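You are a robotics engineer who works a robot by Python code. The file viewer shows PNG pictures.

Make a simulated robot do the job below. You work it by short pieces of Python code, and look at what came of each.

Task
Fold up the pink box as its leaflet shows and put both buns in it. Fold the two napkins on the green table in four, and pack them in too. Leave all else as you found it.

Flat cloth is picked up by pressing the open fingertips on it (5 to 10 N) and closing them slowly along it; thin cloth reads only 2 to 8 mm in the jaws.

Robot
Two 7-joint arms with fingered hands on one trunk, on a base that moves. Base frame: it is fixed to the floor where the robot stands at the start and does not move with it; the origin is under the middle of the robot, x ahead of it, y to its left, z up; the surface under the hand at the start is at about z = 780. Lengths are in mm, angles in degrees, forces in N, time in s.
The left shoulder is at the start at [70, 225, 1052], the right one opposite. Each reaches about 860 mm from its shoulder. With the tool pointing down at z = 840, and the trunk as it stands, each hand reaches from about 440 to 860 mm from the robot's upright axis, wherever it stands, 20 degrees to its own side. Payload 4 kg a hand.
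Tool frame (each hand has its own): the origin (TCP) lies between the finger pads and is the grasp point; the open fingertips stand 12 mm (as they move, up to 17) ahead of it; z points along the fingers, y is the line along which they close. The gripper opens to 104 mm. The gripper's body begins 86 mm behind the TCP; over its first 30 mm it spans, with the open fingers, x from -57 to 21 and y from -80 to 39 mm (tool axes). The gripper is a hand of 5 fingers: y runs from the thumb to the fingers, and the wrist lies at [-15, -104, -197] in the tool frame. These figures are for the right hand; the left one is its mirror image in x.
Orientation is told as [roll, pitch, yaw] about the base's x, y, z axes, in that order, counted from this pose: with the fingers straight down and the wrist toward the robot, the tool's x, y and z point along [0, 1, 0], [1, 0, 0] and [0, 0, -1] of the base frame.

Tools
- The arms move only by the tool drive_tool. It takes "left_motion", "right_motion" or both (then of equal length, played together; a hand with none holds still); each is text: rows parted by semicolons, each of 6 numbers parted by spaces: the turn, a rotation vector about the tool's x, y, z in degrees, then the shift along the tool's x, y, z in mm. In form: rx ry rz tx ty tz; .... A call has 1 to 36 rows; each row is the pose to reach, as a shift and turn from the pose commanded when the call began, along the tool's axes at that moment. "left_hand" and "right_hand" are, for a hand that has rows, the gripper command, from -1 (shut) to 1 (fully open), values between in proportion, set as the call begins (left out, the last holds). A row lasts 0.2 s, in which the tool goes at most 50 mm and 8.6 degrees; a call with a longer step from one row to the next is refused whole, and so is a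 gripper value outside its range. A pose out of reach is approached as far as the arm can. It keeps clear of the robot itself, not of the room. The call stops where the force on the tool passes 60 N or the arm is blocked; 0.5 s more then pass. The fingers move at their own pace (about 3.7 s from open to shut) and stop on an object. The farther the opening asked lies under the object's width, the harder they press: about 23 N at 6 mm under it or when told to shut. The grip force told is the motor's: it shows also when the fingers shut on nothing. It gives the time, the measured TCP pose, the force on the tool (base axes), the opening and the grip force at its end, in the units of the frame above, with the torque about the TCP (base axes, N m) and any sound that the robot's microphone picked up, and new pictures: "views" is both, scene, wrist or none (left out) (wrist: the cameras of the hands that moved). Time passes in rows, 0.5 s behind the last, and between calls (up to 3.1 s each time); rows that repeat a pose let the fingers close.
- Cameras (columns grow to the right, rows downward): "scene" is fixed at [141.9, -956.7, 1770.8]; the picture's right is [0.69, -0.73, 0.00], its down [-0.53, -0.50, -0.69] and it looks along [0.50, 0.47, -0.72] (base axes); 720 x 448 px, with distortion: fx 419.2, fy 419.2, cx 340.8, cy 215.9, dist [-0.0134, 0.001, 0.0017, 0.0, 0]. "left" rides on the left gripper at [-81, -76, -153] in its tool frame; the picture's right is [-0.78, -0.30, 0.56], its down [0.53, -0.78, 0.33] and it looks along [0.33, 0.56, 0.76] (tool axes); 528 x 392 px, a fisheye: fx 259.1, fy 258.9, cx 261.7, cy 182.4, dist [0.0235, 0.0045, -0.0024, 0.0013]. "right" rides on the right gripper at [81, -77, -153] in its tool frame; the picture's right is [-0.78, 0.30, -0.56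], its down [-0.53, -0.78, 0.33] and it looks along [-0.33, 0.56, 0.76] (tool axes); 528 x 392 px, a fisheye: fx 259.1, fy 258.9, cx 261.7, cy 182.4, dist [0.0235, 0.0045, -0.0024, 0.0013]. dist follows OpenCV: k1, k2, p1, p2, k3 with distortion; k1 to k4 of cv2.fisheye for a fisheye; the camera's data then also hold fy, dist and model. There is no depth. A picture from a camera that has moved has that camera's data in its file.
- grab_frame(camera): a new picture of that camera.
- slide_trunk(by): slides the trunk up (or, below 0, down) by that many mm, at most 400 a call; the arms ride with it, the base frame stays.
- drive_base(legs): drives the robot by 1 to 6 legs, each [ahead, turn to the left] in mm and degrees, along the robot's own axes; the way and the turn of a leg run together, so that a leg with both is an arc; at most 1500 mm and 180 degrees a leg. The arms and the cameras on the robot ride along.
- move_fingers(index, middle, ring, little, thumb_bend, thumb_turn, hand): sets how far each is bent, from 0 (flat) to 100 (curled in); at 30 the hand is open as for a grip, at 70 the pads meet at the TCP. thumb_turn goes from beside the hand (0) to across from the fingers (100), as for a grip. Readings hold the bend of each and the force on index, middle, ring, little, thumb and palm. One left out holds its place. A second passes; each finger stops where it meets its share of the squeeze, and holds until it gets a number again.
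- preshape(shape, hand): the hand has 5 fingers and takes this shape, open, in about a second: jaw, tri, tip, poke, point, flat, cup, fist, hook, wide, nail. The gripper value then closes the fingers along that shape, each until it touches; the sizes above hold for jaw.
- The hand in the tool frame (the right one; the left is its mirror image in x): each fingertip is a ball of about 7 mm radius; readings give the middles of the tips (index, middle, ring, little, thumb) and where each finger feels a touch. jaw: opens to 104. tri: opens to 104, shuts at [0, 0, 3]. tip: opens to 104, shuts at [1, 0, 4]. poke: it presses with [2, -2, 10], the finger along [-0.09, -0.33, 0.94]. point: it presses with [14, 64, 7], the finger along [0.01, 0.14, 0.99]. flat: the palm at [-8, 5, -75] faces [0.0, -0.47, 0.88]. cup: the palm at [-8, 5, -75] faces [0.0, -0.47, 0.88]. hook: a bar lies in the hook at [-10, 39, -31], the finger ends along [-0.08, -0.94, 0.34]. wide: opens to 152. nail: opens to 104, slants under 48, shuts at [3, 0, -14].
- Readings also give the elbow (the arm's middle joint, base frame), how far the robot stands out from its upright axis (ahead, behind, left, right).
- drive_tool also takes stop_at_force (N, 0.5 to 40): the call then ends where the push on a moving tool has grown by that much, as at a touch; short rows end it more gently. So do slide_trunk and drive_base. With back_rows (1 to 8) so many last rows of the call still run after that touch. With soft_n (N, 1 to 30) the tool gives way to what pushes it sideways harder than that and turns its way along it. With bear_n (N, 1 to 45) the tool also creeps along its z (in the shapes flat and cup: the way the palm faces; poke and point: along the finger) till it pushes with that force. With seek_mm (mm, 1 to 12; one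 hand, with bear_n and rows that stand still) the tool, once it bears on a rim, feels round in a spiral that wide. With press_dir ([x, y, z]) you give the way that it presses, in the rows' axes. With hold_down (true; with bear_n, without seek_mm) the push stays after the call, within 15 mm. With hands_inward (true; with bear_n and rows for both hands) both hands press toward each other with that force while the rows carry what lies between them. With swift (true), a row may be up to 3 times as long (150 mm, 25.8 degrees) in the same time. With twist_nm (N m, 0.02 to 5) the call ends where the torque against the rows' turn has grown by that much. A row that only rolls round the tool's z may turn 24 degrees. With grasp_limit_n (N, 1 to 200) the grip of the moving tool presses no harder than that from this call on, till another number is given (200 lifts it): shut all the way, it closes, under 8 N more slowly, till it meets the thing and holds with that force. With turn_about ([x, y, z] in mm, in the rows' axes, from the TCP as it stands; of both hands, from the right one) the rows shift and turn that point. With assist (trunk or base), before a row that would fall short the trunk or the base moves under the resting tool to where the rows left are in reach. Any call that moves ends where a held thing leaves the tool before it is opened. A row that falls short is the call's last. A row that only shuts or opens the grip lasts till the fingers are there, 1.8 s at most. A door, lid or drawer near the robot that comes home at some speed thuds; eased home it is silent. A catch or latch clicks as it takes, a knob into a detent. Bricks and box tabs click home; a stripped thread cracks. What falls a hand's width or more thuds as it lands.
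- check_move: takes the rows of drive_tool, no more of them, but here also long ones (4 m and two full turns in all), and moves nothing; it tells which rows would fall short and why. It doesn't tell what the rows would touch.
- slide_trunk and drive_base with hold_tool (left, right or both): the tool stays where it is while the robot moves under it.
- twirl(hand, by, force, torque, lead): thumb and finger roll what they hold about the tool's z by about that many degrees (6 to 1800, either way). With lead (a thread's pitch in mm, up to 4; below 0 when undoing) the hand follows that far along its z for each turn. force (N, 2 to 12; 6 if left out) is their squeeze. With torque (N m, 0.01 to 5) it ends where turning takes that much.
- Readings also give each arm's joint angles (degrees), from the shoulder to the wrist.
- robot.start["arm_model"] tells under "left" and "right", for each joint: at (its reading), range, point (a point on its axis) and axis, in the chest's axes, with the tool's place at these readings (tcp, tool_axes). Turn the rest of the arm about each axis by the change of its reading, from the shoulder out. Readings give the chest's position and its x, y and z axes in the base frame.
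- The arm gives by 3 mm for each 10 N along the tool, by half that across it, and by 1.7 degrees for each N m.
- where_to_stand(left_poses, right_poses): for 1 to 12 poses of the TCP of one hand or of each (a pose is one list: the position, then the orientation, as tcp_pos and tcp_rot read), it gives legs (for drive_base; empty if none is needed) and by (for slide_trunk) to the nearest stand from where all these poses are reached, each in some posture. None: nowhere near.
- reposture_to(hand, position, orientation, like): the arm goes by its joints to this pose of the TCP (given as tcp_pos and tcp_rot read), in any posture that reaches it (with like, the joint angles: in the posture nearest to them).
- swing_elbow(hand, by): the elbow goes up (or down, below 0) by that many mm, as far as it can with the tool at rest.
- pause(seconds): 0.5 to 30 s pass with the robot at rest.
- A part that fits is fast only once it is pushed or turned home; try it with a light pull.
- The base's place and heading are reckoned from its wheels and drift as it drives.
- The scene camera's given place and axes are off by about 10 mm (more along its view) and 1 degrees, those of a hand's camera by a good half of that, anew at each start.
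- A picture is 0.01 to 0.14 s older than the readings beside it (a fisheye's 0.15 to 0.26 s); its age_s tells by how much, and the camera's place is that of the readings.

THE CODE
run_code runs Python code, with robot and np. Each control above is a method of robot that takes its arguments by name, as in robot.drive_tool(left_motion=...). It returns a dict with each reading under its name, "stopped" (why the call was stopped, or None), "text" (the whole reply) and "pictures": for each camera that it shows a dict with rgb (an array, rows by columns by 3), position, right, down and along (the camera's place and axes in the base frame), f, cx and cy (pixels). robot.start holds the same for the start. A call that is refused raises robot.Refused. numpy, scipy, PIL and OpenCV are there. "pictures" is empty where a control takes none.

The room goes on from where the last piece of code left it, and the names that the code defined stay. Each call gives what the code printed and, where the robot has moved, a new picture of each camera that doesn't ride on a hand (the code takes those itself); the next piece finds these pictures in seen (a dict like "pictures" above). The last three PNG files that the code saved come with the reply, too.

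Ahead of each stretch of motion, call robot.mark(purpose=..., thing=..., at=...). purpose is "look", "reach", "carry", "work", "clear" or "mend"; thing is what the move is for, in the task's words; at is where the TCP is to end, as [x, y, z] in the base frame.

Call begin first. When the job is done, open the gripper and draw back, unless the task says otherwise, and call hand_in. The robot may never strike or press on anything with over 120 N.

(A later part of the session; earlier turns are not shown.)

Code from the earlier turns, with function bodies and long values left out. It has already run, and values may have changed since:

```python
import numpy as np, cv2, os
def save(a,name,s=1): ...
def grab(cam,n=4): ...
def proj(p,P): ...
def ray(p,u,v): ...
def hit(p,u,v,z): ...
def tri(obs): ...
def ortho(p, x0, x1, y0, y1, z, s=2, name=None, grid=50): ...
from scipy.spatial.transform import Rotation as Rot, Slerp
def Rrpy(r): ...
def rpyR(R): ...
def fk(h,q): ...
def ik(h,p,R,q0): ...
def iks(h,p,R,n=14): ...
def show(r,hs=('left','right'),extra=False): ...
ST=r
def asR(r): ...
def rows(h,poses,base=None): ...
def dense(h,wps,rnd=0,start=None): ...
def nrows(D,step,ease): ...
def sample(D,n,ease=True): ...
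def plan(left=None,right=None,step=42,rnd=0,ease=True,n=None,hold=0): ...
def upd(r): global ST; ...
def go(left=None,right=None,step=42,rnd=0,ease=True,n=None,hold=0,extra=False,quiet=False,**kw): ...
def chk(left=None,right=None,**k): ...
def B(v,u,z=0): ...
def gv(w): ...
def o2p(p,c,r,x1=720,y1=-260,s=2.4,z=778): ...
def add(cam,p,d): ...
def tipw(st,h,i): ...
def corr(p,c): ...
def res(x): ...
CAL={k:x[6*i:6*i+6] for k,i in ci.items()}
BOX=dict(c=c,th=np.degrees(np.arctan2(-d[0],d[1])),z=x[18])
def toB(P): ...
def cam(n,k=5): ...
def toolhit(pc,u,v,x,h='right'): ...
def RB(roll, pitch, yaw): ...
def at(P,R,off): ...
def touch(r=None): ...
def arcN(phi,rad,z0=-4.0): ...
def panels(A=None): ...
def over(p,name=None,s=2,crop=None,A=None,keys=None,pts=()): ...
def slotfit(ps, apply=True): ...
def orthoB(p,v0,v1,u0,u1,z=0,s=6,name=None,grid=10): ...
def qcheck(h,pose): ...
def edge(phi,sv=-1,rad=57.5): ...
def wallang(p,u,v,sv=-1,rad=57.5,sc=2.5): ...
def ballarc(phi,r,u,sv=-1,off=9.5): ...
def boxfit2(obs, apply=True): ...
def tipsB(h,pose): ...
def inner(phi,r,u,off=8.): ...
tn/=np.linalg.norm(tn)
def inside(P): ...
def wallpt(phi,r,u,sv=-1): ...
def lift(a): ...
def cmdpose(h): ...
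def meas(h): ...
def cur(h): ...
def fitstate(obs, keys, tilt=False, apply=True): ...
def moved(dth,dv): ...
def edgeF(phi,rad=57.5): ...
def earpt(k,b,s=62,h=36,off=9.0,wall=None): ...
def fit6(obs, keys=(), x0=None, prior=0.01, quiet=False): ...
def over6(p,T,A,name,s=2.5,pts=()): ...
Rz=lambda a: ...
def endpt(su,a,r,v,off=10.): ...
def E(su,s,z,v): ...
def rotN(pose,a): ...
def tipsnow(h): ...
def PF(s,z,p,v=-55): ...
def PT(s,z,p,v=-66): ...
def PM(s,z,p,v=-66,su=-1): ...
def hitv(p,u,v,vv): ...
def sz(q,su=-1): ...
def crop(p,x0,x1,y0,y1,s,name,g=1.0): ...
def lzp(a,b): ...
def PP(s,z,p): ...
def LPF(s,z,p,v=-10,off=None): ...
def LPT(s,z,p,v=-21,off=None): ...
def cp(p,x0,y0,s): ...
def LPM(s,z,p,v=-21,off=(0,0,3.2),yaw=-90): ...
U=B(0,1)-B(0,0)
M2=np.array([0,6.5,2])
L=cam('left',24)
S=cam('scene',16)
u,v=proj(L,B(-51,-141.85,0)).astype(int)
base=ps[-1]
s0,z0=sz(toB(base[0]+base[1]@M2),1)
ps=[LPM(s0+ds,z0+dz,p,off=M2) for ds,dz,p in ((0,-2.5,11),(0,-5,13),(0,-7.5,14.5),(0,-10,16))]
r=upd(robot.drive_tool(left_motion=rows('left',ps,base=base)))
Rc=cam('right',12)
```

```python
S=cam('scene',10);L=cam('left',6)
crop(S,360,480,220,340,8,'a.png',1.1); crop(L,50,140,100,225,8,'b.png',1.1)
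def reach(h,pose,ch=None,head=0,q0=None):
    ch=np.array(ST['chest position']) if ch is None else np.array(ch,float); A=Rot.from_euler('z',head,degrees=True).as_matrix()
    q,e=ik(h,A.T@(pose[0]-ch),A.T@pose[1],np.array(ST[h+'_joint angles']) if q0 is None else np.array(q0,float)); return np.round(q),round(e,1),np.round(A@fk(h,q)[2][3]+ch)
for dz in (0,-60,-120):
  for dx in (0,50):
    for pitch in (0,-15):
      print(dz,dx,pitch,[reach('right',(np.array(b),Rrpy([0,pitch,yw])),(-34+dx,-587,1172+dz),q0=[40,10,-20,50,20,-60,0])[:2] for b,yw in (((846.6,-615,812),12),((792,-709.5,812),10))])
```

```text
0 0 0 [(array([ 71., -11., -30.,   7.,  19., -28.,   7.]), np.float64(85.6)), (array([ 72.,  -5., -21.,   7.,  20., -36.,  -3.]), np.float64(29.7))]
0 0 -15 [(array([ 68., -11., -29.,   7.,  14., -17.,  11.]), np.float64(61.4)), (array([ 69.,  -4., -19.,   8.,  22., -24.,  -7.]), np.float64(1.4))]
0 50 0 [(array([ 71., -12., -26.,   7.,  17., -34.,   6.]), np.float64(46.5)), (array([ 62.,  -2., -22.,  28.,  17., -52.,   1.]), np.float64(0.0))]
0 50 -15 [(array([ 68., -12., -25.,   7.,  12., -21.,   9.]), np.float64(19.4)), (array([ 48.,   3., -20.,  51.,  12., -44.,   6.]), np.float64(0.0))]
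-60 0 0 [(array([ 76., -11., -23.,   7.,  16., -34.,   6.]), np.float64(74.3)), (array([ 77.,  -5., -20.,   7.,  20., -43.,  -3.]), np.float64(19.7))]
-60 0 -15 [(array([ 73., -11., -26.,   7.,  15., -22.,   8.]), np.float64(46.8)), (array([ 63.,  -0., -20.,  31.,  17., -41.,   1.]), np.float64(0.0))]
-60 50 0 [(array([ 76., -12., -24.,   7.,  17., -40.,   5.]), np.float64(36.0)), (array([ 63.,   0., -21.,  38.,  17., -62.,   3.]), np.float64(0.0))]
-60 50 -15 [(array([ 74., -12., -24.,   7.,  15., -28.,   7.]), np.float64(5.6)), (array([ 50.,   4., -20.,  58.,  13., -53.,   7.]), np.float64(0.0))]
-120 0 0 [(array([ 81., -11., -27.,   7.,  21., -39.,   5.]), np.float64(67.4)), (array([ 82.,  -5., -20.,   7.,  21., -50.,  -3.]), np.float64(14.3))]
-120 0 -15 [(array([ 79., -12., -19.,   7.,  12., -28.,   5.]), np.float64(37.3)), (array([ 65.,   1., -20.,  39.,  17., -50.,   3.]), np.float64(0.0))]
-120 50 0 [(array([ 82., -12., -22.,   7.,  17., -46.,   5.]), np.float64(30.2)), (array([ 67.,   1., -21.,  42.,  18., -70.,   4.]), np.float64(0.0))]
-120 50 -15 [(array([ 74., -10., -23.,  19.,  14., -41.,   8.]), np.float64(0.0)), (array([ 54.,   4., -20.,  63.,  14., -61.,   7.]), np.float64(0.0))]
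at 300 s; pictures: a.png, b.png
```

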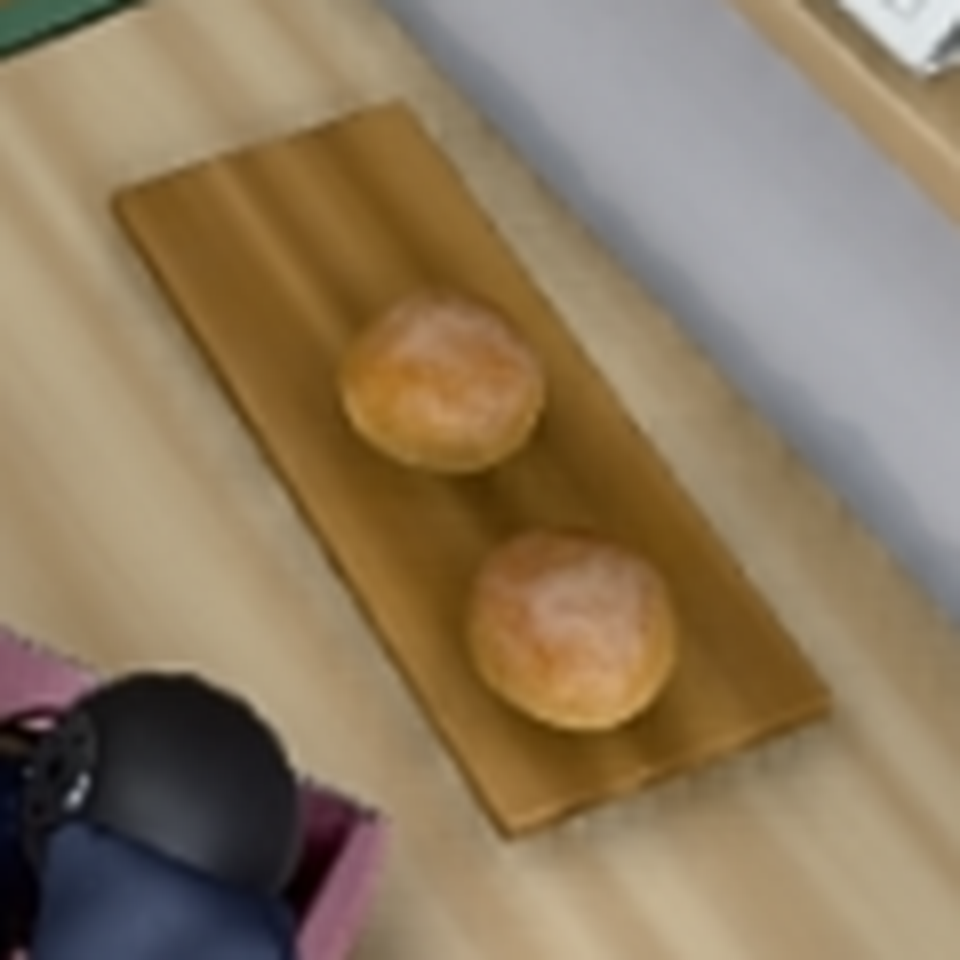

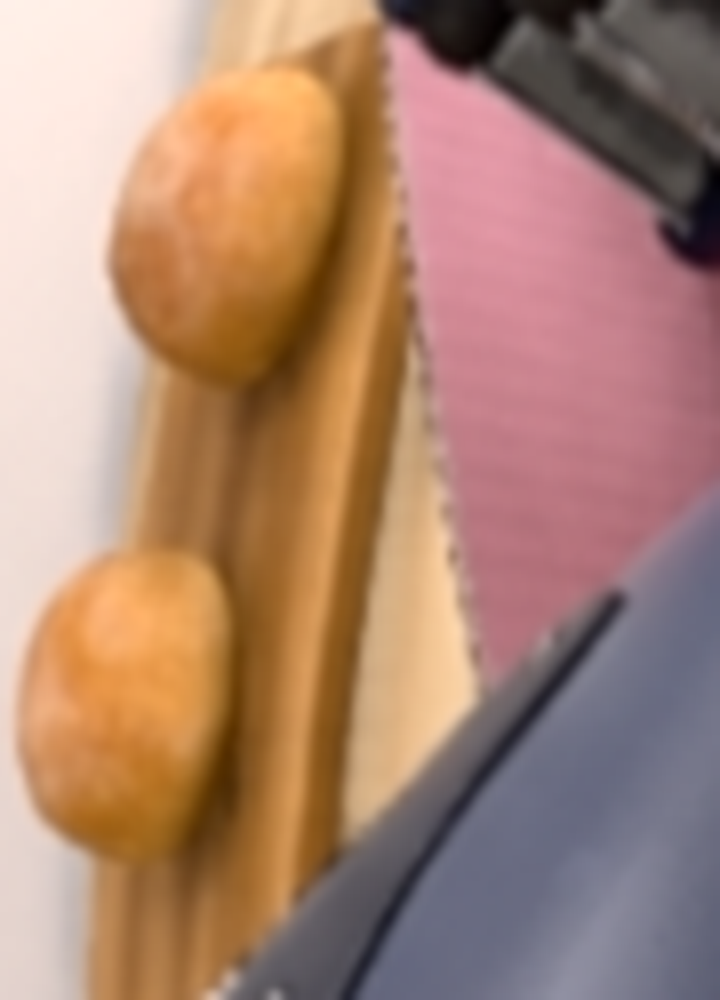

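```python
TA=np.array([445,-232.]);TB=np.array([0.292,0.956])
def ab(P): d=np.asarray(P)[:2]-TA; return np.round([d@tn[:2],d@TB],0)
for z in (950,1000,1050,1100): print(z,ab(hit(S,357,124,z)),ab(hit(S,480,247,z)),ab(hit(S,640,425,z)))
print('back edge',ab(hit(S,398,211,780)),ab(hit(S,470,290,780)))
for hd in (25,32,40):
  for dz in (0,-60):
    print(hd,dz)
    for b,yw,pt in (((846.6,-615,812),35,0),((846.6,-615,900),35,0),((792,-709.5,812),30,0),(B(42,-75,22),102.6,0),(B(-42,-75,22),102.6,0)):
        print('  ',reach('right',(np.array(b),Rrpy([0,pt,yw])),(-33,-587,1172+dz),hd,q0=[40,10,-30,50,30,-60,-20]))
b1=tri([(S,360+443/8-.5,220+383/8-.5),(L,50+125/8-.5,100+706/8-.5)]) if False else None
print(CAL)
```

```text
950 [612. 286.] [ 601. -356.] [ 565. -830.]
1000 [571. 220.] [ 561. -382.] [ 527. -828.]
1050 [530. 154.] [ 521. -409.] [ 489. -825.]
1100 [489.  88.] [ 480. -436.] [ 451. -823.]
back edge [604. -11.] [ 602. -373.]
25 0
   (array([ 71.,  18., -15.,   7.,  42., -43., -37.]), np.float64(20.5), array([ 443., -723., 1087.]))
   (array([ 79.,  19., -18.,   7.,  41., -53., -34.]), np.float64(8.2), array([ 451., -723., 1132.]))
   (array([ 49.,  32., -12.,  45.,  43., -60., -23.]), np.float64(0.0), array([ 402., -821., 1001.]))
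   (array([ 32.,  36.,  -9.,  72.,  73., -94., -76.]), np.float64(0.0), array([ 350., -867.,  954.]))
   (array([ 14.,  41.,  -2.,  94.,  77., -92., -67.]), np.float64(0.0), array([ 288., -922.,  933.]))
25 -60
   (array([ 77.,  19., -17.,   7.,  41., -50., -35.]), np.float64(11.1), array([ 449., -723., 1058.]))
   (array([ 85.,  20., -20.,   7.,  40., -58., -32.]), np.float64(5.1), array([ 454., -723., 1103.]))
   (array([ 51.,  34., -11.,  52.,  42., -68., -19.]), np.float64(0.0), array([ 408., -829.,  955.]))
   (array([  35.,   38.,   -8.,   77.,   75., -100.,  -69.]), np.float64(0.0), array([ 362., -872.,  909.]))
   (array([ 18.,  42.,   0.,  99.,  80., -99., -60.]), np.float64(0.0), array([ 305., -922.,  886.]))
32 0
   (array([ 70.,  27., -14.,   7.,  46., -47., -39.]), np.float64(4.4), array([ 464., -713., 1088.]))
   (array([ 68.,  31., -15.,  28.,  42., -62., -27.]), np.float64(0.0), array([ 464., -738., 1082.]))
   (array([ 38.,  40.,  -4.,  54.,  46., -62., -20.]), np.float64(0.0), array([ 404., -830.,  987.]))
   (array([ 21.,  42.,   2.,  78.,  75., -94., -74.]), np.float64(0.0), array([ 352., -871.,  949.]))
   (array([  2.,  40.,  14.,  99.,  76., -96., -68.]), np.float64(0.0), array([ 284., -908.,  922.]))
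32 -60
   (array([ 67.,  30., -15.,  23.,  43., -58., -30.]), np.float64(0.0), array([ 462., -733., 1019.]))
   (array([ 72.,  32., -16.,  32.,  40., -69., -24.]), np.float64(0.0), array([ 469., -741., 1042.]))
   (array([ 41.,  42.,  -3.,  60.,  45., -70., -17.]), np.float64(0.0), array([ 412., -836.,  941.]))
   (array([  24.,   44.,    3.,   83.,   77., -100.,  -68.]), np.float64(0.0), array([ 365., -874.,  904.]))
   (array([   7.,   41.,   17.,  103.,   78., -104.,  -61.]), np.float64(0.0), array([ 302., -902.,  870.]))
40 0
   (array([ 52.,  40.,  -8.,  32.,  47., -56., -29.]), np.float64(0.0), array([ 464., -736., 1032.]))
   (array([ 55.,  43.,  -8.,  43.,  44., -68., -22.]), np.float64(0.0), array([ 470., -751., 1048.]))
   (array([ 24.,  47.,  10.,  61.,  48., -64., -19.]), np.float64(0.0), array([ 405., -831.,  977.]))
   (array([  7.,  43.,  20.,  83.,  74., -97., -75.]), np.float64(0.0), array([ 349., -858.,  938.]))
   (array([  -8.,   35.,   32.,  102.,   73., -102.,  -71.]), np.float64(0.0), array([ 276., -877.,  907.]))
40 -60
   (array([ 53.,  42.,  -8.,  41.,  45., -64., -24.]), np.float64(0.0), array([ 466., -749.,  981.]))
   (array([ 60.,  44.,  -9.,  46.,  43., -75., -20.]), np.float64(0.0), array([ 478., -750., 1011.]))
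   (array([ 27.,  49.,  12.,  67.,  46., -72., -17.]), np.float64(0.0), array([ 414., -833.,  930.]))
   (array([  11.,   44.,   23.,   88.,   76., -105.,  -69.]), np.float64(0.0), array([ 364., -854.,  888.]))
   (array([  -3.,   36.,   36.,  107.,   76., -111.,  -64.]), np.float64(0.0), array([ 299., -867.,  851.]))
{'left': array([-2.17064806, -2.06387722, -5.02045554, -0.27362393,  0.2135106 ,
       -0.14702307]), 'right': array([ 1.94161629, -0.1217479 ,  4.31267279, -0.60255106,  0.38297762,
       -0.08899292]), 'scene': array([24.42612129,  2.34899168,  1.88579432,  1.17644512, -0.10193876,
       -0.70412113])}
at 300 s; pictures: none, as the robot has not moved
```

```python
def moved(p,h,pos,rot):
    p0,R0=meas(h); M=Rrpy(rot)@R0.T; q=dict(p); q['position']=np.array(pos)+M@(p['position']-p0)
    for k in ('right','down','along'): q[k]=M@p[k]
    return q
Lo=moved(L,'left',[461.7,-302.7,870.4],[-0.3,-41.7,-80.9])
crop(S,340,400,100,150,14,'a.png')
X,e=tri([(Lo,62/2.5,358/2.5),(S,356,121)]); print(X,ab(X),e)
for uv in ((62,358),(300,232),(640,113)):
    P=hit(Lo,uv[0]/2.5,uv[1]/2.5,X[2]); print(ab(P))
for nm,s_,l_ in (('b1',(443,383),(125,706)),('b2',(573,630),(226,226))):
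    X,e=tri([(S,360+(s_[0]+.5)/8-.5,220+(s_[1]+.5)/8-.5),(L,50+(l_[0]+.5)/8-.5,100+(l_[1]+.5)/8-.5)]); print(nm,X.round(1),np.round(e,1),'dia scene',np.linalg.norm(X-S['position'])/419*np.array([205,210])/8, np.linalg.norm(X-L['position'])/259*np.array([310,215])/8)
```

```text
[ 833.97272308 -377.59700367 1197.30786467] [415. -26.] [np.float64(1.4934737443553494), np.float64(1.4934737443554935)]
[412. -24.]
[ 419. -278.]
[ 436. -966.]
b1 [ 848.1 -613.4  809. ] [1.8 1.8] dia scene [75.53427753 77.37657699] [75.9934867  52.70516013]
b2 [ 795.9 -708.1  807.6] [2.1 2.1] dia scene [72.3447857  74.10929267] [75.7993146  52.57049238]
at 300 s; pictures: a.png
```

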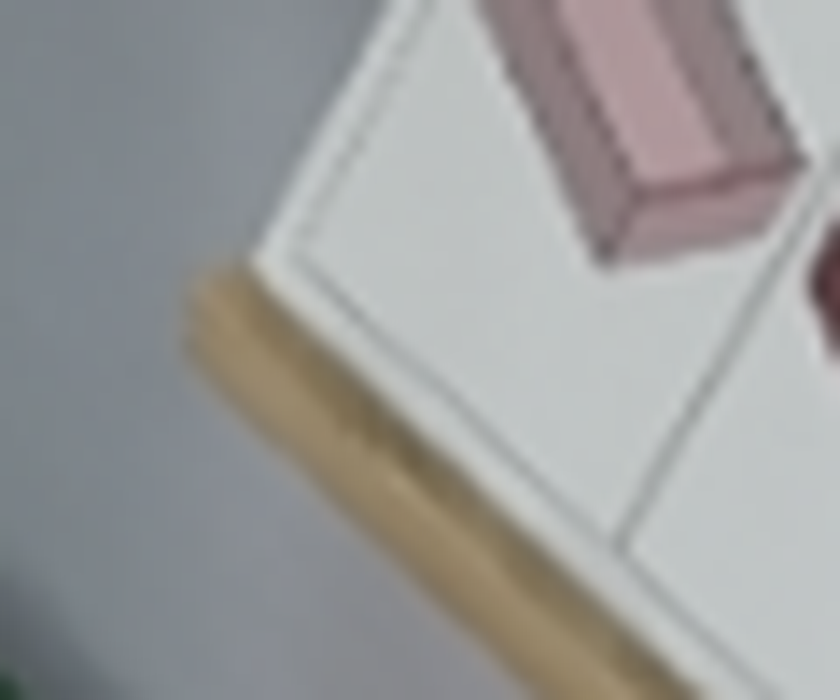

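```python
baseL=cur('left'); baseR=cur('right'); pl,Rl=meas('left'); pr,Rr=meas('right')
print(toB(baseL[0]),toB(pl),toB(baseR[0]),toB(pr))
Ui=B(0,1)-B(0,0)
p1=pl-2.5*Ui+np.array([0,0,1.]); R1=RB(0,10,-90)
pre=[((baseL[0]+p1)/2,RB(0,13,-90)),(p1,R1),(p1+np.array([0,0,2]),RB(0,8,-90))]
wl=[(p1+np.array([0,0,78])-5*Ui,RB(0,0,-88)),(np.array([440,-380,960.]),Rrpy([0,-5,-25]))]
psl=pre+sample(dense('left',wl,10,start=pre[-1]),13)
wr=[(pr+np.array([0,0,80]),RB(0,0,82)),(np.array([600,-680,905.]),Rrpy([0,0,50]))]
psr=[baseR]*5+sample(dense('right',wr,10,start=baseR),11)
m=dict(left_motion=rows('left',psl,base=baseL),right_motion=rows('right',psr,base=baseR))
print(robot.check_move(**m)['text'][:400])
robot.mark(purpose='clear',thing='pink box',at=[440,-380,960])
r=upd(robot.drive_tool(**m,left_hand=gv(46))); show(r,extra=True)
S=cam('scene',6);Rc=cam('right',3);L=cam('left',3)
over(S,'s.png',6,crop=(235,425,255,410),keys=['N','F','L0','R0'] ); save(Rc['rgb'],'r.png',2); save(L['rgb'],'l.png',2)
```

```text
[-17.60237072 164.14566809   4.89905118] [-20.49927158 155.16895657  18.68695685] [-24.14498732 -11.95081677  -6.18320397] [-22.93401961  -6.08339846  12.78695685]
every row is in reach
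left fingertips at the last pose, as now bent (base frame): [[454.0, -390.0, 958.0], [462.0, -375.0, 958.0], [468.0, -360.0, 961.0], [471.0, -345.0, 972.0], [439.0, -377.0, 959.0]]
right fingertips at the last pose, as now bent (base frame): [[616.0, -652.0, 899.0], [631.0, -662.0, 899.0], [644.0, -672.0, 903.0], [657.0, -680.0, 915.0], [581.0, -704.0, 901.0]]
t 304.0 stopped: None
  left [441.8, -377.3, 960.2] [-1.2, -4.7, -24.6] F [2.6, -4.7, 1.2] w 45.9 gf 0.0 ff [0.0, 0.1, 0.0, 0.0, 0.1, 0.0]
    tips [[-5.3, 29.9, 4.1], [10.2, 30.0, 4.2], [28.3, 29.8, -0.1], [42.9, 31.8, -11.5], [-0.3, -31.3, 2.6]] bend [52.0, 52.0, 53.0, 52.0, 52.0, 100.0] q [45.0, 64.5, -43.6, 130.2, 57.4, -68.6, 34.0] elb [159.0, -69.0, 1074.0]
  right [601.6, -679.5, 904.3] [0.7, 0.8, 49.9] F [-0.7, 3.4, -0.6] w 49.6 gf 0.1 ff [0.1, 0.0, 0.0, 0.1, 0.0, 0.0]
    tips [[6.0, 32.3, 3.5], [-10.9, 32.0, 3.0], [-28.3, 33.4, -0.4], [-43.6, 35.4, -12.0], [0.4, -33.7, 2.4]] bend [51.0, 51.0, 51.0, 51.0, 51.0, 100.0] q [64.3, 29.9, -60.7, 80.0, 70.8, -64.8, -8.4] elb [310.0, -960.0, 1054.0]
  > left joints allow a turn about the tool's z of: [210.0, -120.0]
  > right joints allow a turn about the tool's z of: [160.0, -70.0]
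at 304 s; pictures: scene, s.png, r.png, l.png
```

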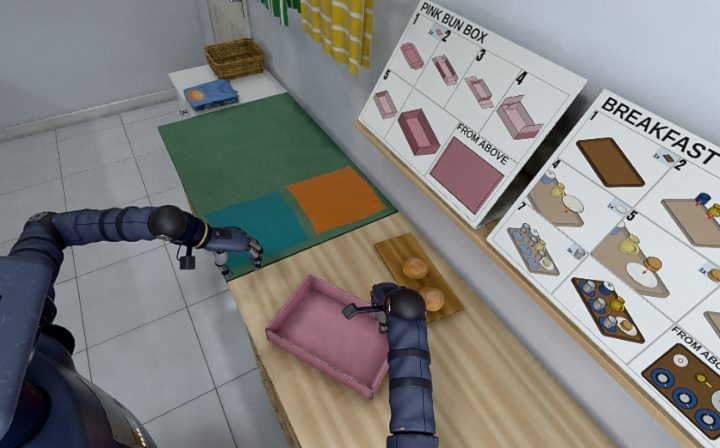

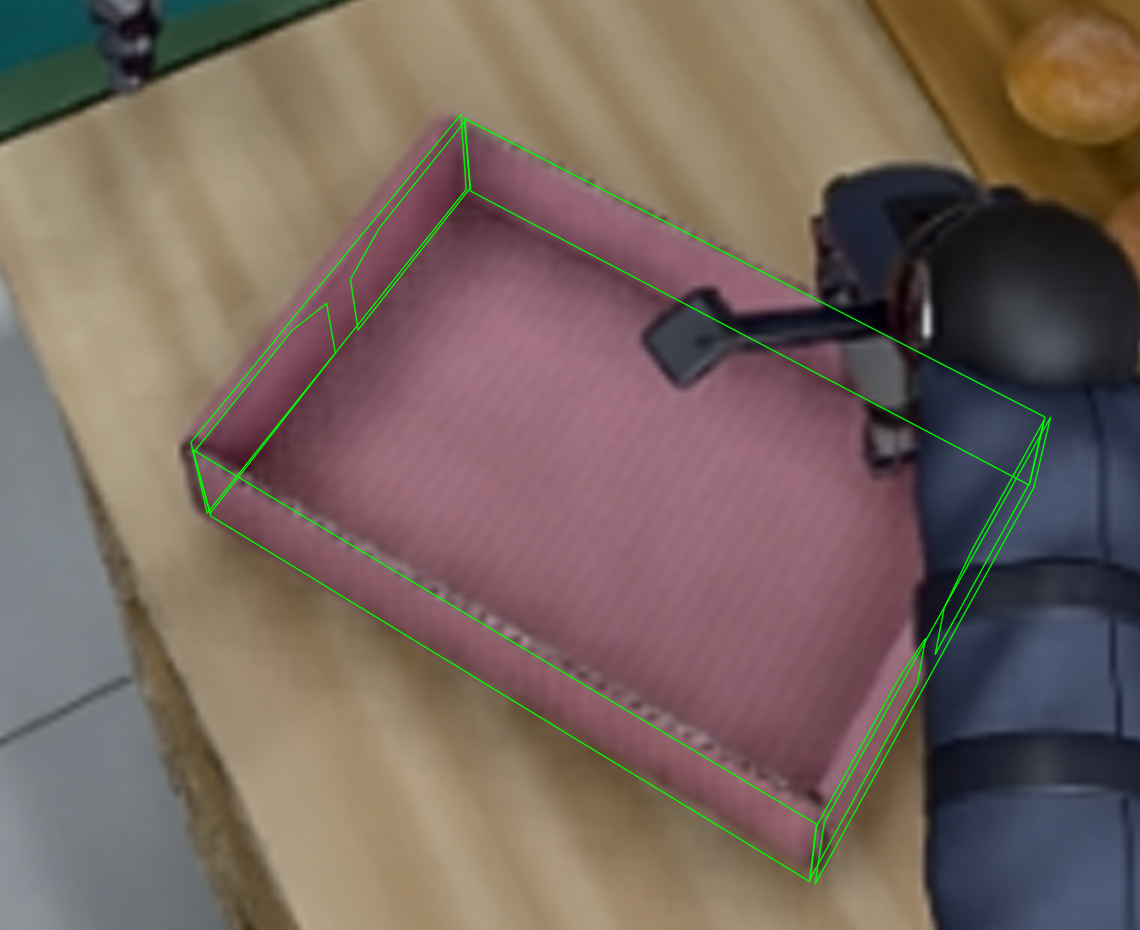

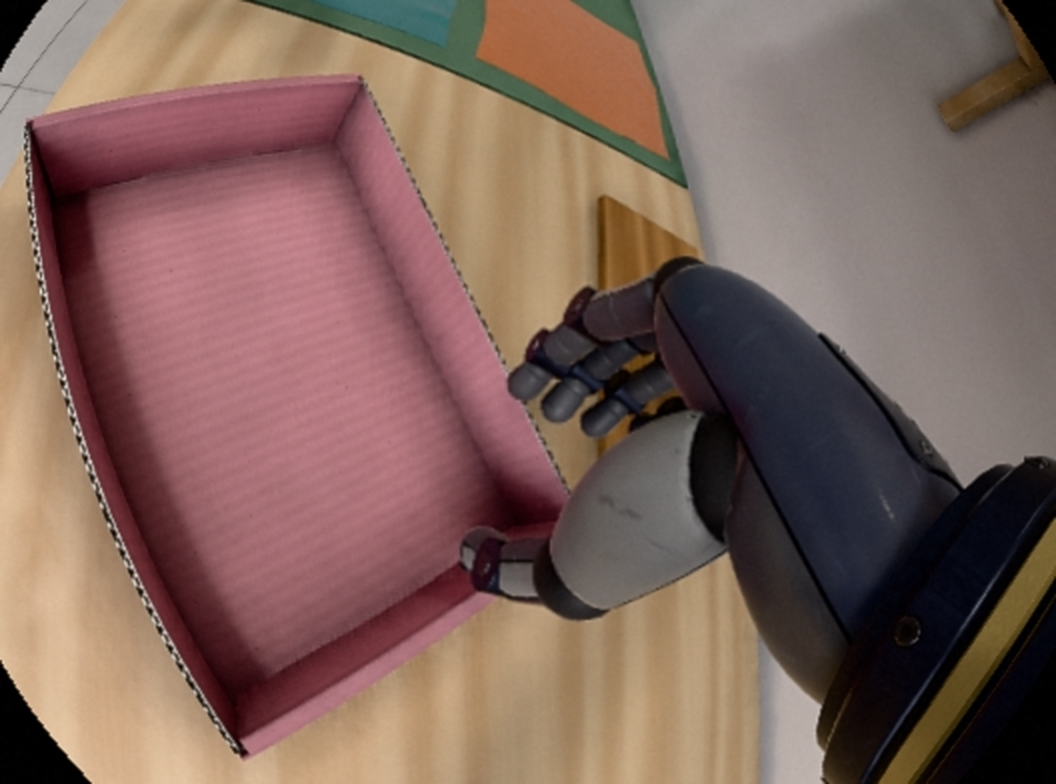

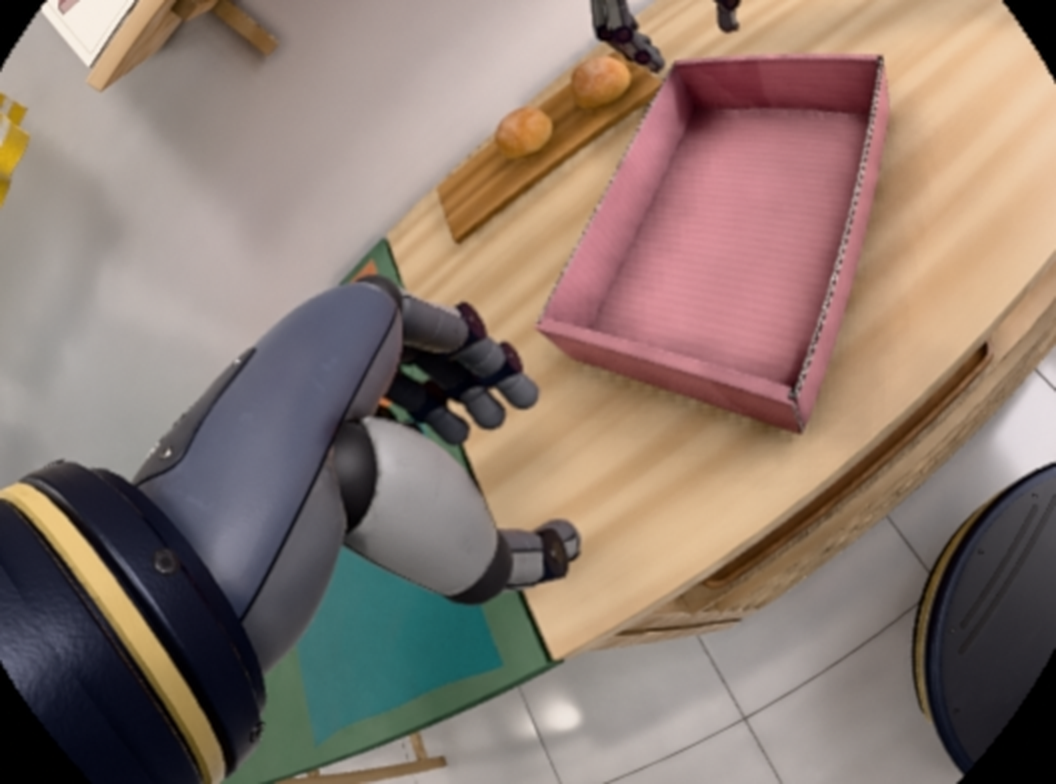

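```python
def p2(p): return lambda a,b,k,i:(p,a*1.25,b*1.25,k,i)
a=p2(Rc);b=p2(L)
def boxobs(Rc,L,pr,pl):
    names={'NL':(-100,150,59),'FL':(100,150,59),'NR':(-100,-150,59),'FR':(100,-150,59)}
    return [(p,u*1.25,v*1.25,None,names[k]) for p,d in ((Rc,pr),(L,pl)) for k,(u,v) in d.items()]
fitstate(boxobs(Rc,L,dict(NL=(27,121),FL=(361,75),NR=(243,756)),dict(NL=(795,401),FL=(537,326),NR=(884,56),FR=(673,60))),[])
for nm,s_,l_ in (('b1',(443,383),(524,132)),('b2',(573,630),(600,79))):
    X,e=tri([(S,360+(s_[0]+.5)/8-.5,220+(s_[1]+.5)/8-.5),(L,(l_[0]+.5)/2-.5,(l_[1]+.5)/2-.5)]); print(nm,X.round(1),np.round(e,1),toB(X).round(1))
    globals()[nm+'B']=toB(X)
BOX0=dict(BOX); S0=S
robot.mark(purpose='reach',thing='buns',at=[600,-680,905])
r=upd(robot.drive_base(legs=[[0,38]],hold_tool='right')); show(r,extra=True); print([l for l in r['text'].split('\n') if l.startswith(('robot x','chest'))])
Rc=cam('right',4);L=cam('left',2)
over(Rc,'r.png',2,keys=['N','F','L0','R0']); save(L['rgb'],'l.png',2)
```

```text
[ 545.5 -597.1   14.1] {} [-2.7 -1.2  0.2 -2.   1.4 -0.2  0.   0.6 -1.9 -1.7  1.6 -1.7  1.  -1.3]
b1 [ 851.9 -611.4  805.7] [3. 3.] [293.6 -88.6  23. ]
b2 [ 797.3 -707.4  808.3] [3.7 3.7] [ 217.2 -168.4   25.6]
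t 310.2 stopped: None
  left [210.6, -129.4, 960.0] [-1.1, -4.4, 14.0] F [1.0, -0.3, 1.2] w 45.9 gf 0.1 ff [0.0, 0.1, 0.1, 0.0, 0.0, 0.0]
    tips [[-5.3, 29.9, 4.1], [10.2, 30.0, 4.2], [28.3, 29.8, -0.1], [42.9, 31.8, -11.5], [-0.3, -31.3, 2.6]] bend [52.0, 52.0, 53.0, 52.0, 52.0, 100.0] q [45.1, 64.1, -43.5, 130.2, 57.4, -69.2, 34.0] elb [-201.0, -63.0, 1072.0]
  right [602.6, -674.9, 903.3] [0.4, 0.6, 50.7] F [0.9, 2.5, 0.3] w 50.0 gf 0.1 ff [0.0, 0.0, 0.0, 0.0, 0.1, 0.0]
    tips [[6.0, 32.3, 3.5], [-10.9, 32.0, 3.0], [-28.3, 33.4, -0.4], [-43.6, 35.4, -12.0], [0.4, -33.7, 2.4]] bend [51.0, 51.0, 51.0, 51.0, 51.0, 100.0] q [38.6, 99.1, -57.5, 111.2, 88.5, -33.7, 3.2] elb [358.0, -985.0, 1207.0]
['robot x, y, heading: [-30.4, -587.5, 38.5]', 'chest position: [-30.1, -585.8, 1172.5]', 'chest axes: [[0.7837, 0.6212, -0.0002], [-0.6212, 0.7837, 0.0002], [0.0003, -0.0001, 1.0]]']
at 310 s; pictures: scene, r.png, l.png
```

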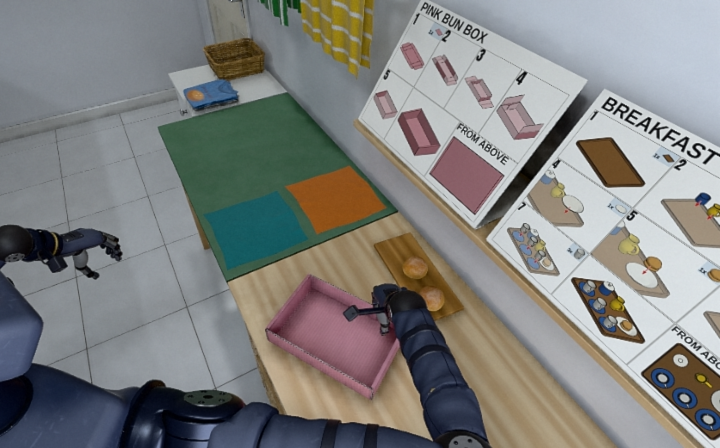

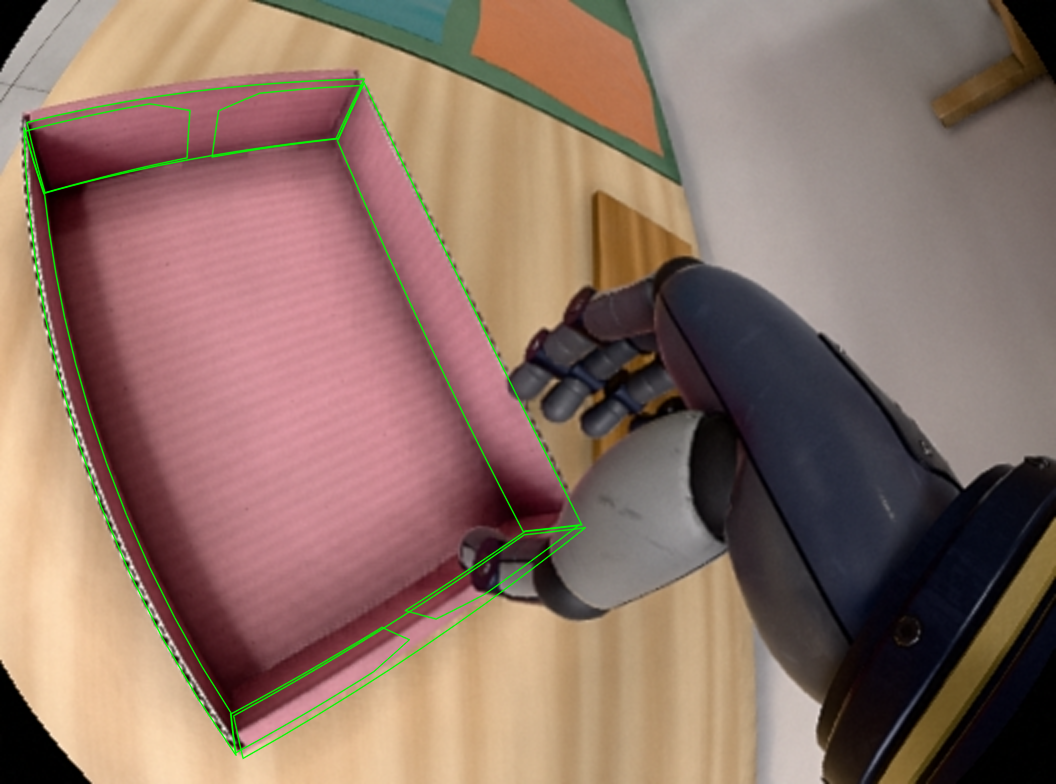

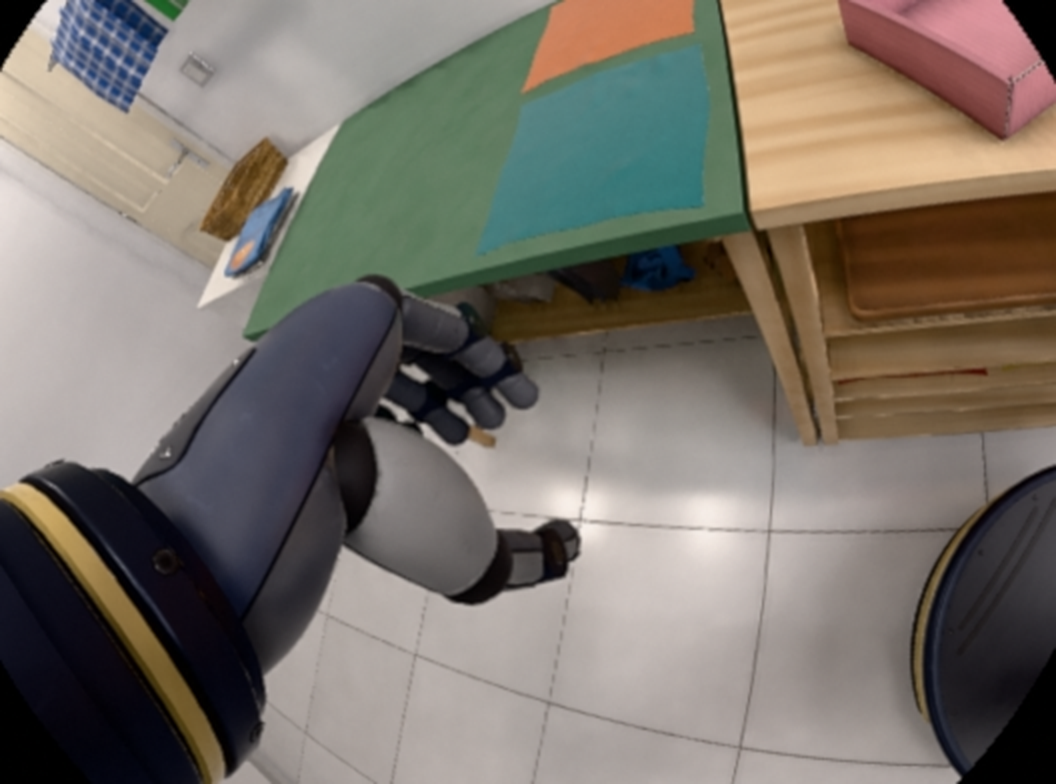

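```python
fitstate(boxobs(Rc,L,dict(NL=(24,115),FL=(357,71),NR=(241,749)),dict(NL=(1009,81))),[])
b1=B(*b1B);b2=B(*b2B);print(b1,b2)
YB=32
w=[(np.array([740,-700,895.]),Rrpy([0,0,YB+4])),at(np.r_[b2[:2],868],Rrpy([0,0,YB]),(-5,0,3))]
chk(right=w,rnd=8)
robot.mark(purpose='reach',thing='bun',at=[float(b2[0]),float(b2[1]),810])
r=go(right=w,rnd=8,step=34,right_hand=1,extra=True)
Rc=cam('right',4)
over(Rc,'r.png',2.5,keys=['X'],pts=[b1,b2])
```

```text
[ 545.3 -590.1   14.9] {} [-1.2 -1.9  1.9 -2.   0.2  0.8  0.1 -0.3]
[ 851.84025281 -600.38725365  805.72325102] [ 798.4939887  -697.12977037  808.28200167]
every row is in reach
right fingertips at the last pose, as now bent (base frame): [[820.0, -671.0, 867.0], [829.0, -685.0, 868.0], [839.0, -699.0, 871.0], [848.0, -711.0, 883.0], [768.0, -710.0, 868.0]]
t 312.1 stopped: None
  right [795.4, -693.6, 871.0] [0.3, 0.3, 32.2] F [-0.6, -0.1, -0.9] w 97.2 gf 0.1 ff [0.0, 0.1, 0.1, 0.0, 0.0, 0.0]
    tips [[5.7, 58.4, 3.7], [-10.5, 59.4, 3.9], [-26.6, 59.4, 0.0], [-43.3, 56.1, -18.4], [0.5, -58.8, 0.8]] bend [30.0, 30.0, 30.0, 32.0, 35.0, 97.0] q [48.7, 69.8, -49.3, 64.2, 80.9, -48.8, -5.0] elb [435.0, -892.0, 1098.0]
  > right joints allow a turn about the tool's z of: [120.0, -40.0]
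at 315 s; pictures: scene, r.png
```

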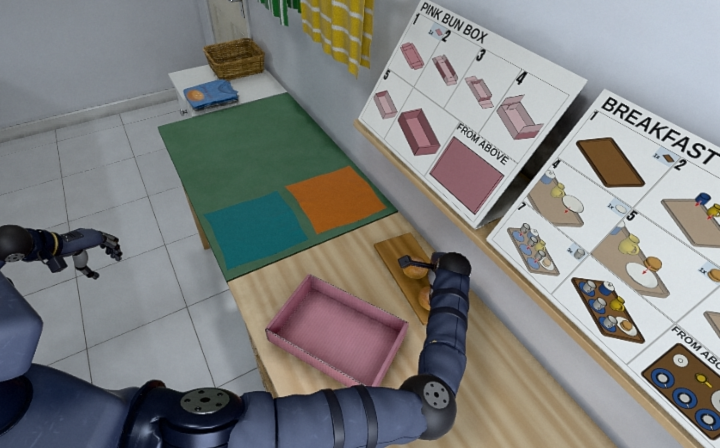

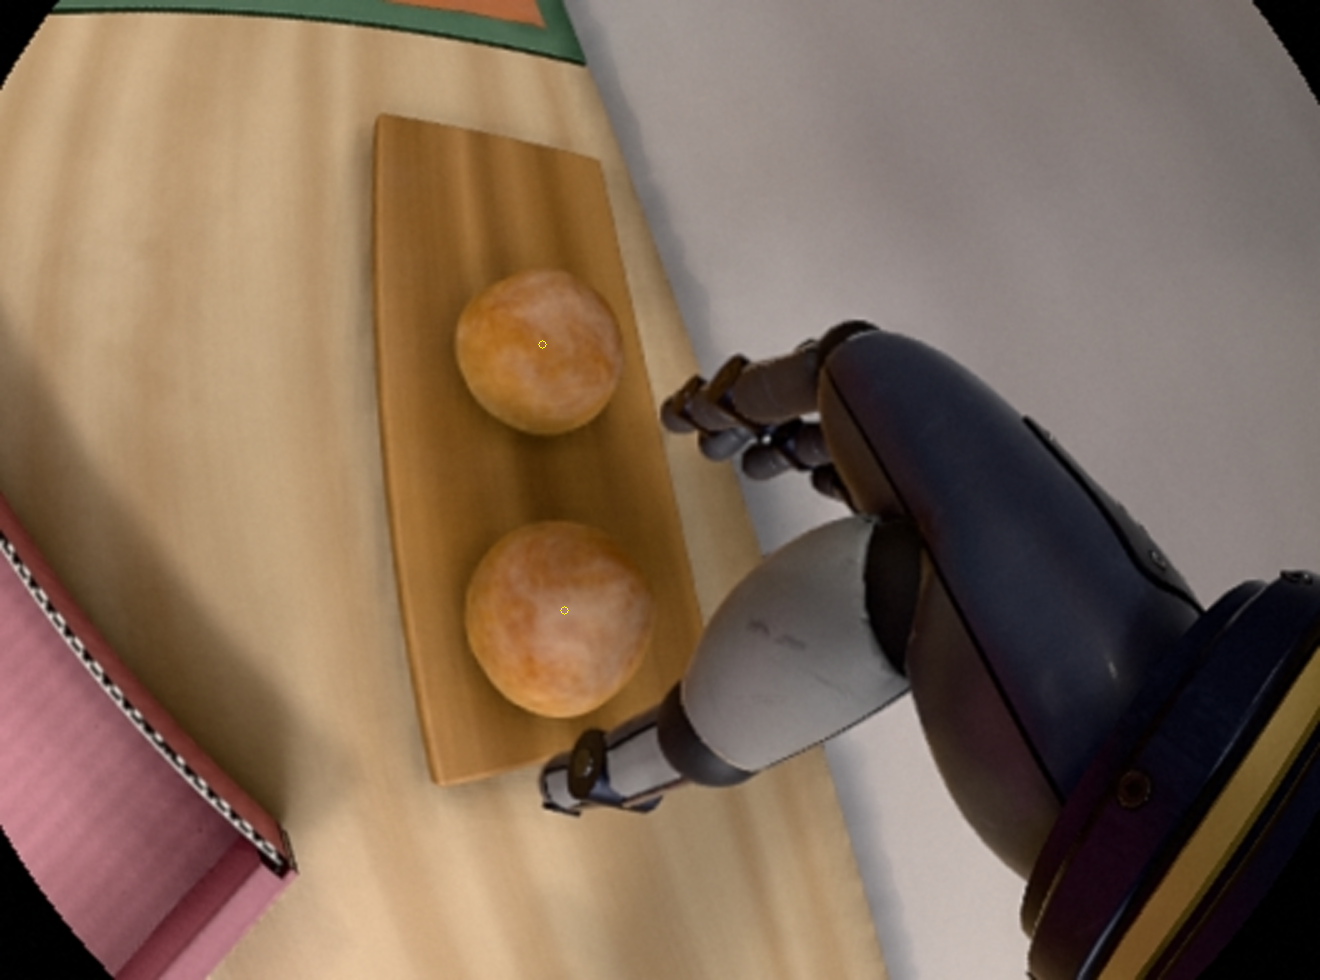

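```python
b2=hit(Rc,560.5/2.5-.5,619.5/2.5-.5,808);b1=hit(Rc,539.5/2.5-.5,352.5/2.5-.5,808);print(b1,b2)
print(hit(Rc,440/2.5,784/2.5,790))
base=w[-1]
g=at(np.r_[b2[:2],806],Rrpy([0,0,YB]),(-4,0,3))
ps=sample(dense('right',[g],0,start=base),5)
r=upd(robot.drive_tool(right_motion=rows('right',ps,base=base),right_hand=gv(94))); show(r,['right'])
if not r['stopped']:
    r=upd(robot.drive_tool(right_motion='0 0 0 0 0 0',right_hand=-1,grasp_limit_n=8)); show(r,['right'],extra=True); touch()
Rc=cam('right',2);save(Rc['rgb'],'r.png',2)
```

```text
[ 847.02206843 -604.00479112  808.        ] [ 795.48163298 -699.52748327  808.        ]
[ 728.86171506 -727.69235085  790.        ]
t 318.3 stopped: None
  right [793.1, -696.9, 808.5] [0.2, 0.2, 32.2] F [-0.8, 0.3, -0.1] w 91.5 gf 0.1 ff [0.0, 0.0, 0.1, 0.1, 0.0, 0.0]
  > right joints allow a turn about the tool's z of: [110.0, -40.0]
t 320.0 stopped: None
  right [793.1, -696.8, 809.0] [0.2, 0.2, 32.2] F [-0.9, 0.4, -0.4] w 62.6 gf 7.9 ff [3.9, 2.2, 0.4, 0.0, 6.9, 0.1]
    tips [[6.2, 39.4, 4.1], [-10.2, 42.8, 4.6], [-27.1, 37.0, 1.1], [-41.7, 36.0, -11.9], [0.2, -36.4, 3.5]] bend [45.0, 43.0, 48.0, 49.0, 48.0, 99.0] q [43.0, 66.3, -49.3, 59.5, 82.3, -41.7, -8.5] elb [434.0, -883.0, 1074.0]
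  > right joints allow a turn about the tool's z of: [110.0, -40.0]
['right_touch: [[5.1, 34.6, 5.2], [-11.4, 37.0, 3.0], [-23.8, 31.9, 1.2], -, [0.4, -32.6, 0.8]]']
at 320 s; pictures: scene, r.png
```

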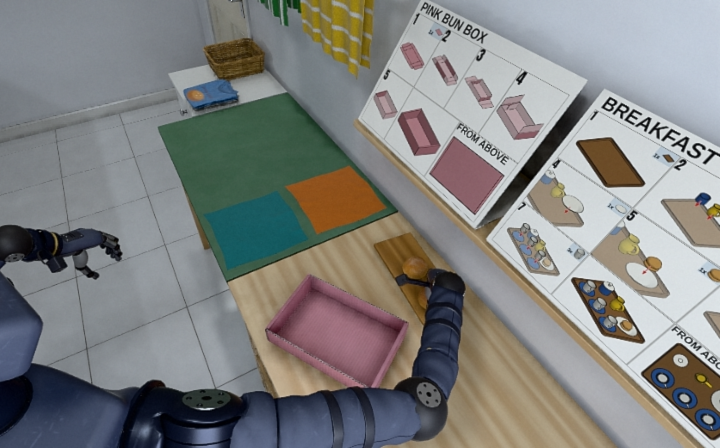

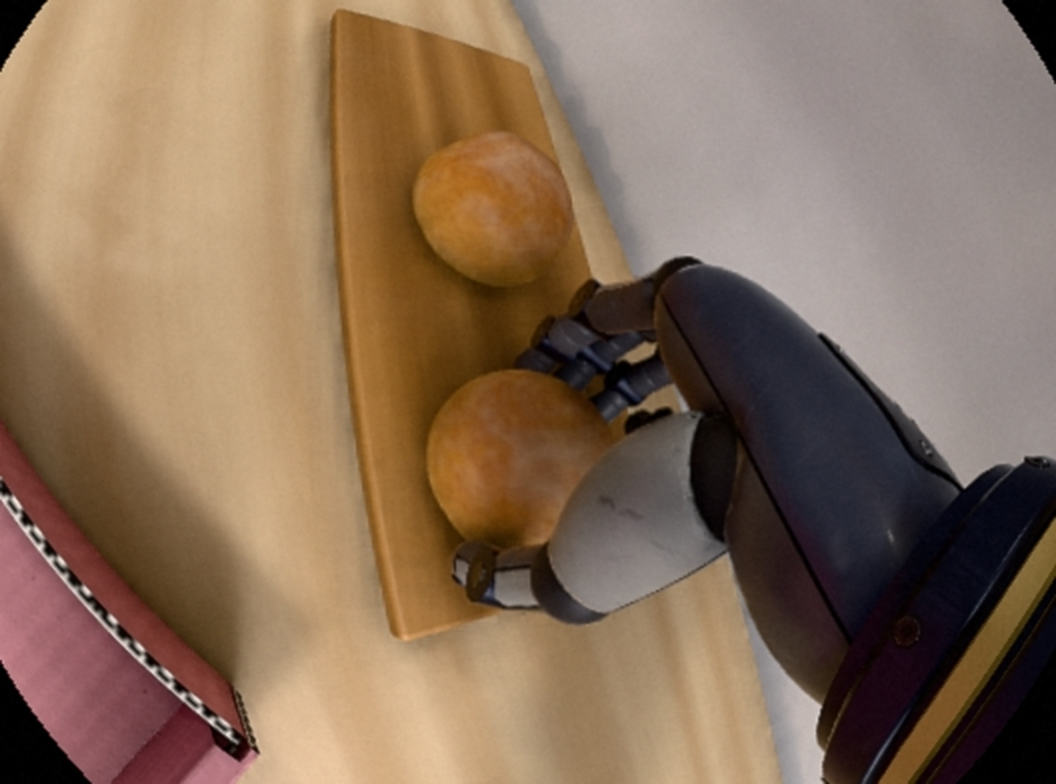

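```python
base=g; BO=(-5,2,0)
def carrybun(base,v,u,via):
    tgt=at(B(v,u,30),RB(0,0,90),BO)
    w=[(base[0]+np.array([-8,0,72]),base[1]),at(via,RB(0,0,55),BO),at(B(v+6,u,98),RB(0,0,87),BO),tgt]
    ps=sample(dense('right',w,9,start=base),18)
    print([toB(p).round().tolist() for p,R in ps])
    m=rows('right',ps,base=base); t=robot.check_move(right_motion=m)['text']; print(t[:80])
    assert t.startswith('every')
    robot.mark(purpose='carry',thing='bun',at=[float(x) for x in tgt[0]-[0,0,10]])
    r=upd(robot.drive_tool(right_motion=m)); show(r,['right'])
    return r,tgt
r,tgt=carrybun(base,-42,-76,B(80,-115,108))
if not r['stopped']:
    ps=[(tgt[0]-[0,0,d],tgt[1]) for d in (4,8,11,14,17)]
    r=upd(robot.drive_tool(right_motion=rows('right',ps,base=tgt),stop_at_force=5)); show(r,['right'],extra=True)
print(toB(meas('right')[0]))
Rc=cam('right',2);over(Rc,'r.png',2,keys=['N','F','L0','R0'])
```

```text
[[212.0, -166.0, 31.0], [210.0, -166.0, 47.0], [208.0, -165.0, 72.0], [196.0, -161.0, 99.0], [174.0, -152.0, 101.0], [152.0, -144.0, 102.0], [130.0, -135.0, 104.0], [108.0, -127.0, 106.0], [86.0, -118.0, 107.0], [63.0, -110.0, 107.0], [40.0, -103.0, 105.0], [17.0, -96.0, 103.0], [-6.0, -89.0, 101.0], [-29.0, -81.0, 99.0], [-43.0, -78.0, 76.0], [-45.0, -78.0, 51.0], [-47.0, -78.0, 35.0], [-47.0, -78.0, 30.0]]
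every row is in reach
right fingertips at the last pose, as now bent (base frame
t 324.0 stopped: None
  right [519.6, -677.8, 812.7] [0.1, -0.2, 104.6] F [-0.6, 0.8, -1.3] w 54.4 gf 7.6 ff [3.6, 2.0, 0.3, 0.0, 6.1, 0.1]
  > right joints allow a turn about the tool's z of: [30.0, -140.0]
t 325.8 stopped: stopped in row 5 (right hand): the force on the tool changed by as much as was asked; the commanded pose now lies on the row's line, as far along as the tool got
  right [519.5, -678.0, 798.4] [0.0, -0.2, 104.6] F [0.0, 1.9, 0.9] w 53.4 gf 7.9 ff [4.2, 1.5, 0.7, 0.0, 6.2, 0.1]
    tips [[6.0, 34.1, 3.8], [-10.6, 37.8, 3.9], [-26.9, 30.9, 0.3], [-41.5, 33.6, -12.6], [0.0, -33.1, 3.0]] bend [49.0, 47.0, 52.0, 52.0, 50.0, 100.0] q [28.1, 90.2, -60.9, 101.1, 128.2, -43.1, -83.1] elb [382.0, -967.0, 1162.0]
  > right joints allow a turn about the tool's z of: [30.0, -140.0]
  > stopped in row 5 (right hand): the force on the tool changed by as much as was asked; the commanded pose now lies on the row's line, as far along as the tool got
[-47.47855327 -78.31025338  15.68695685]
at 326 s; pictures: scene, r.png
```

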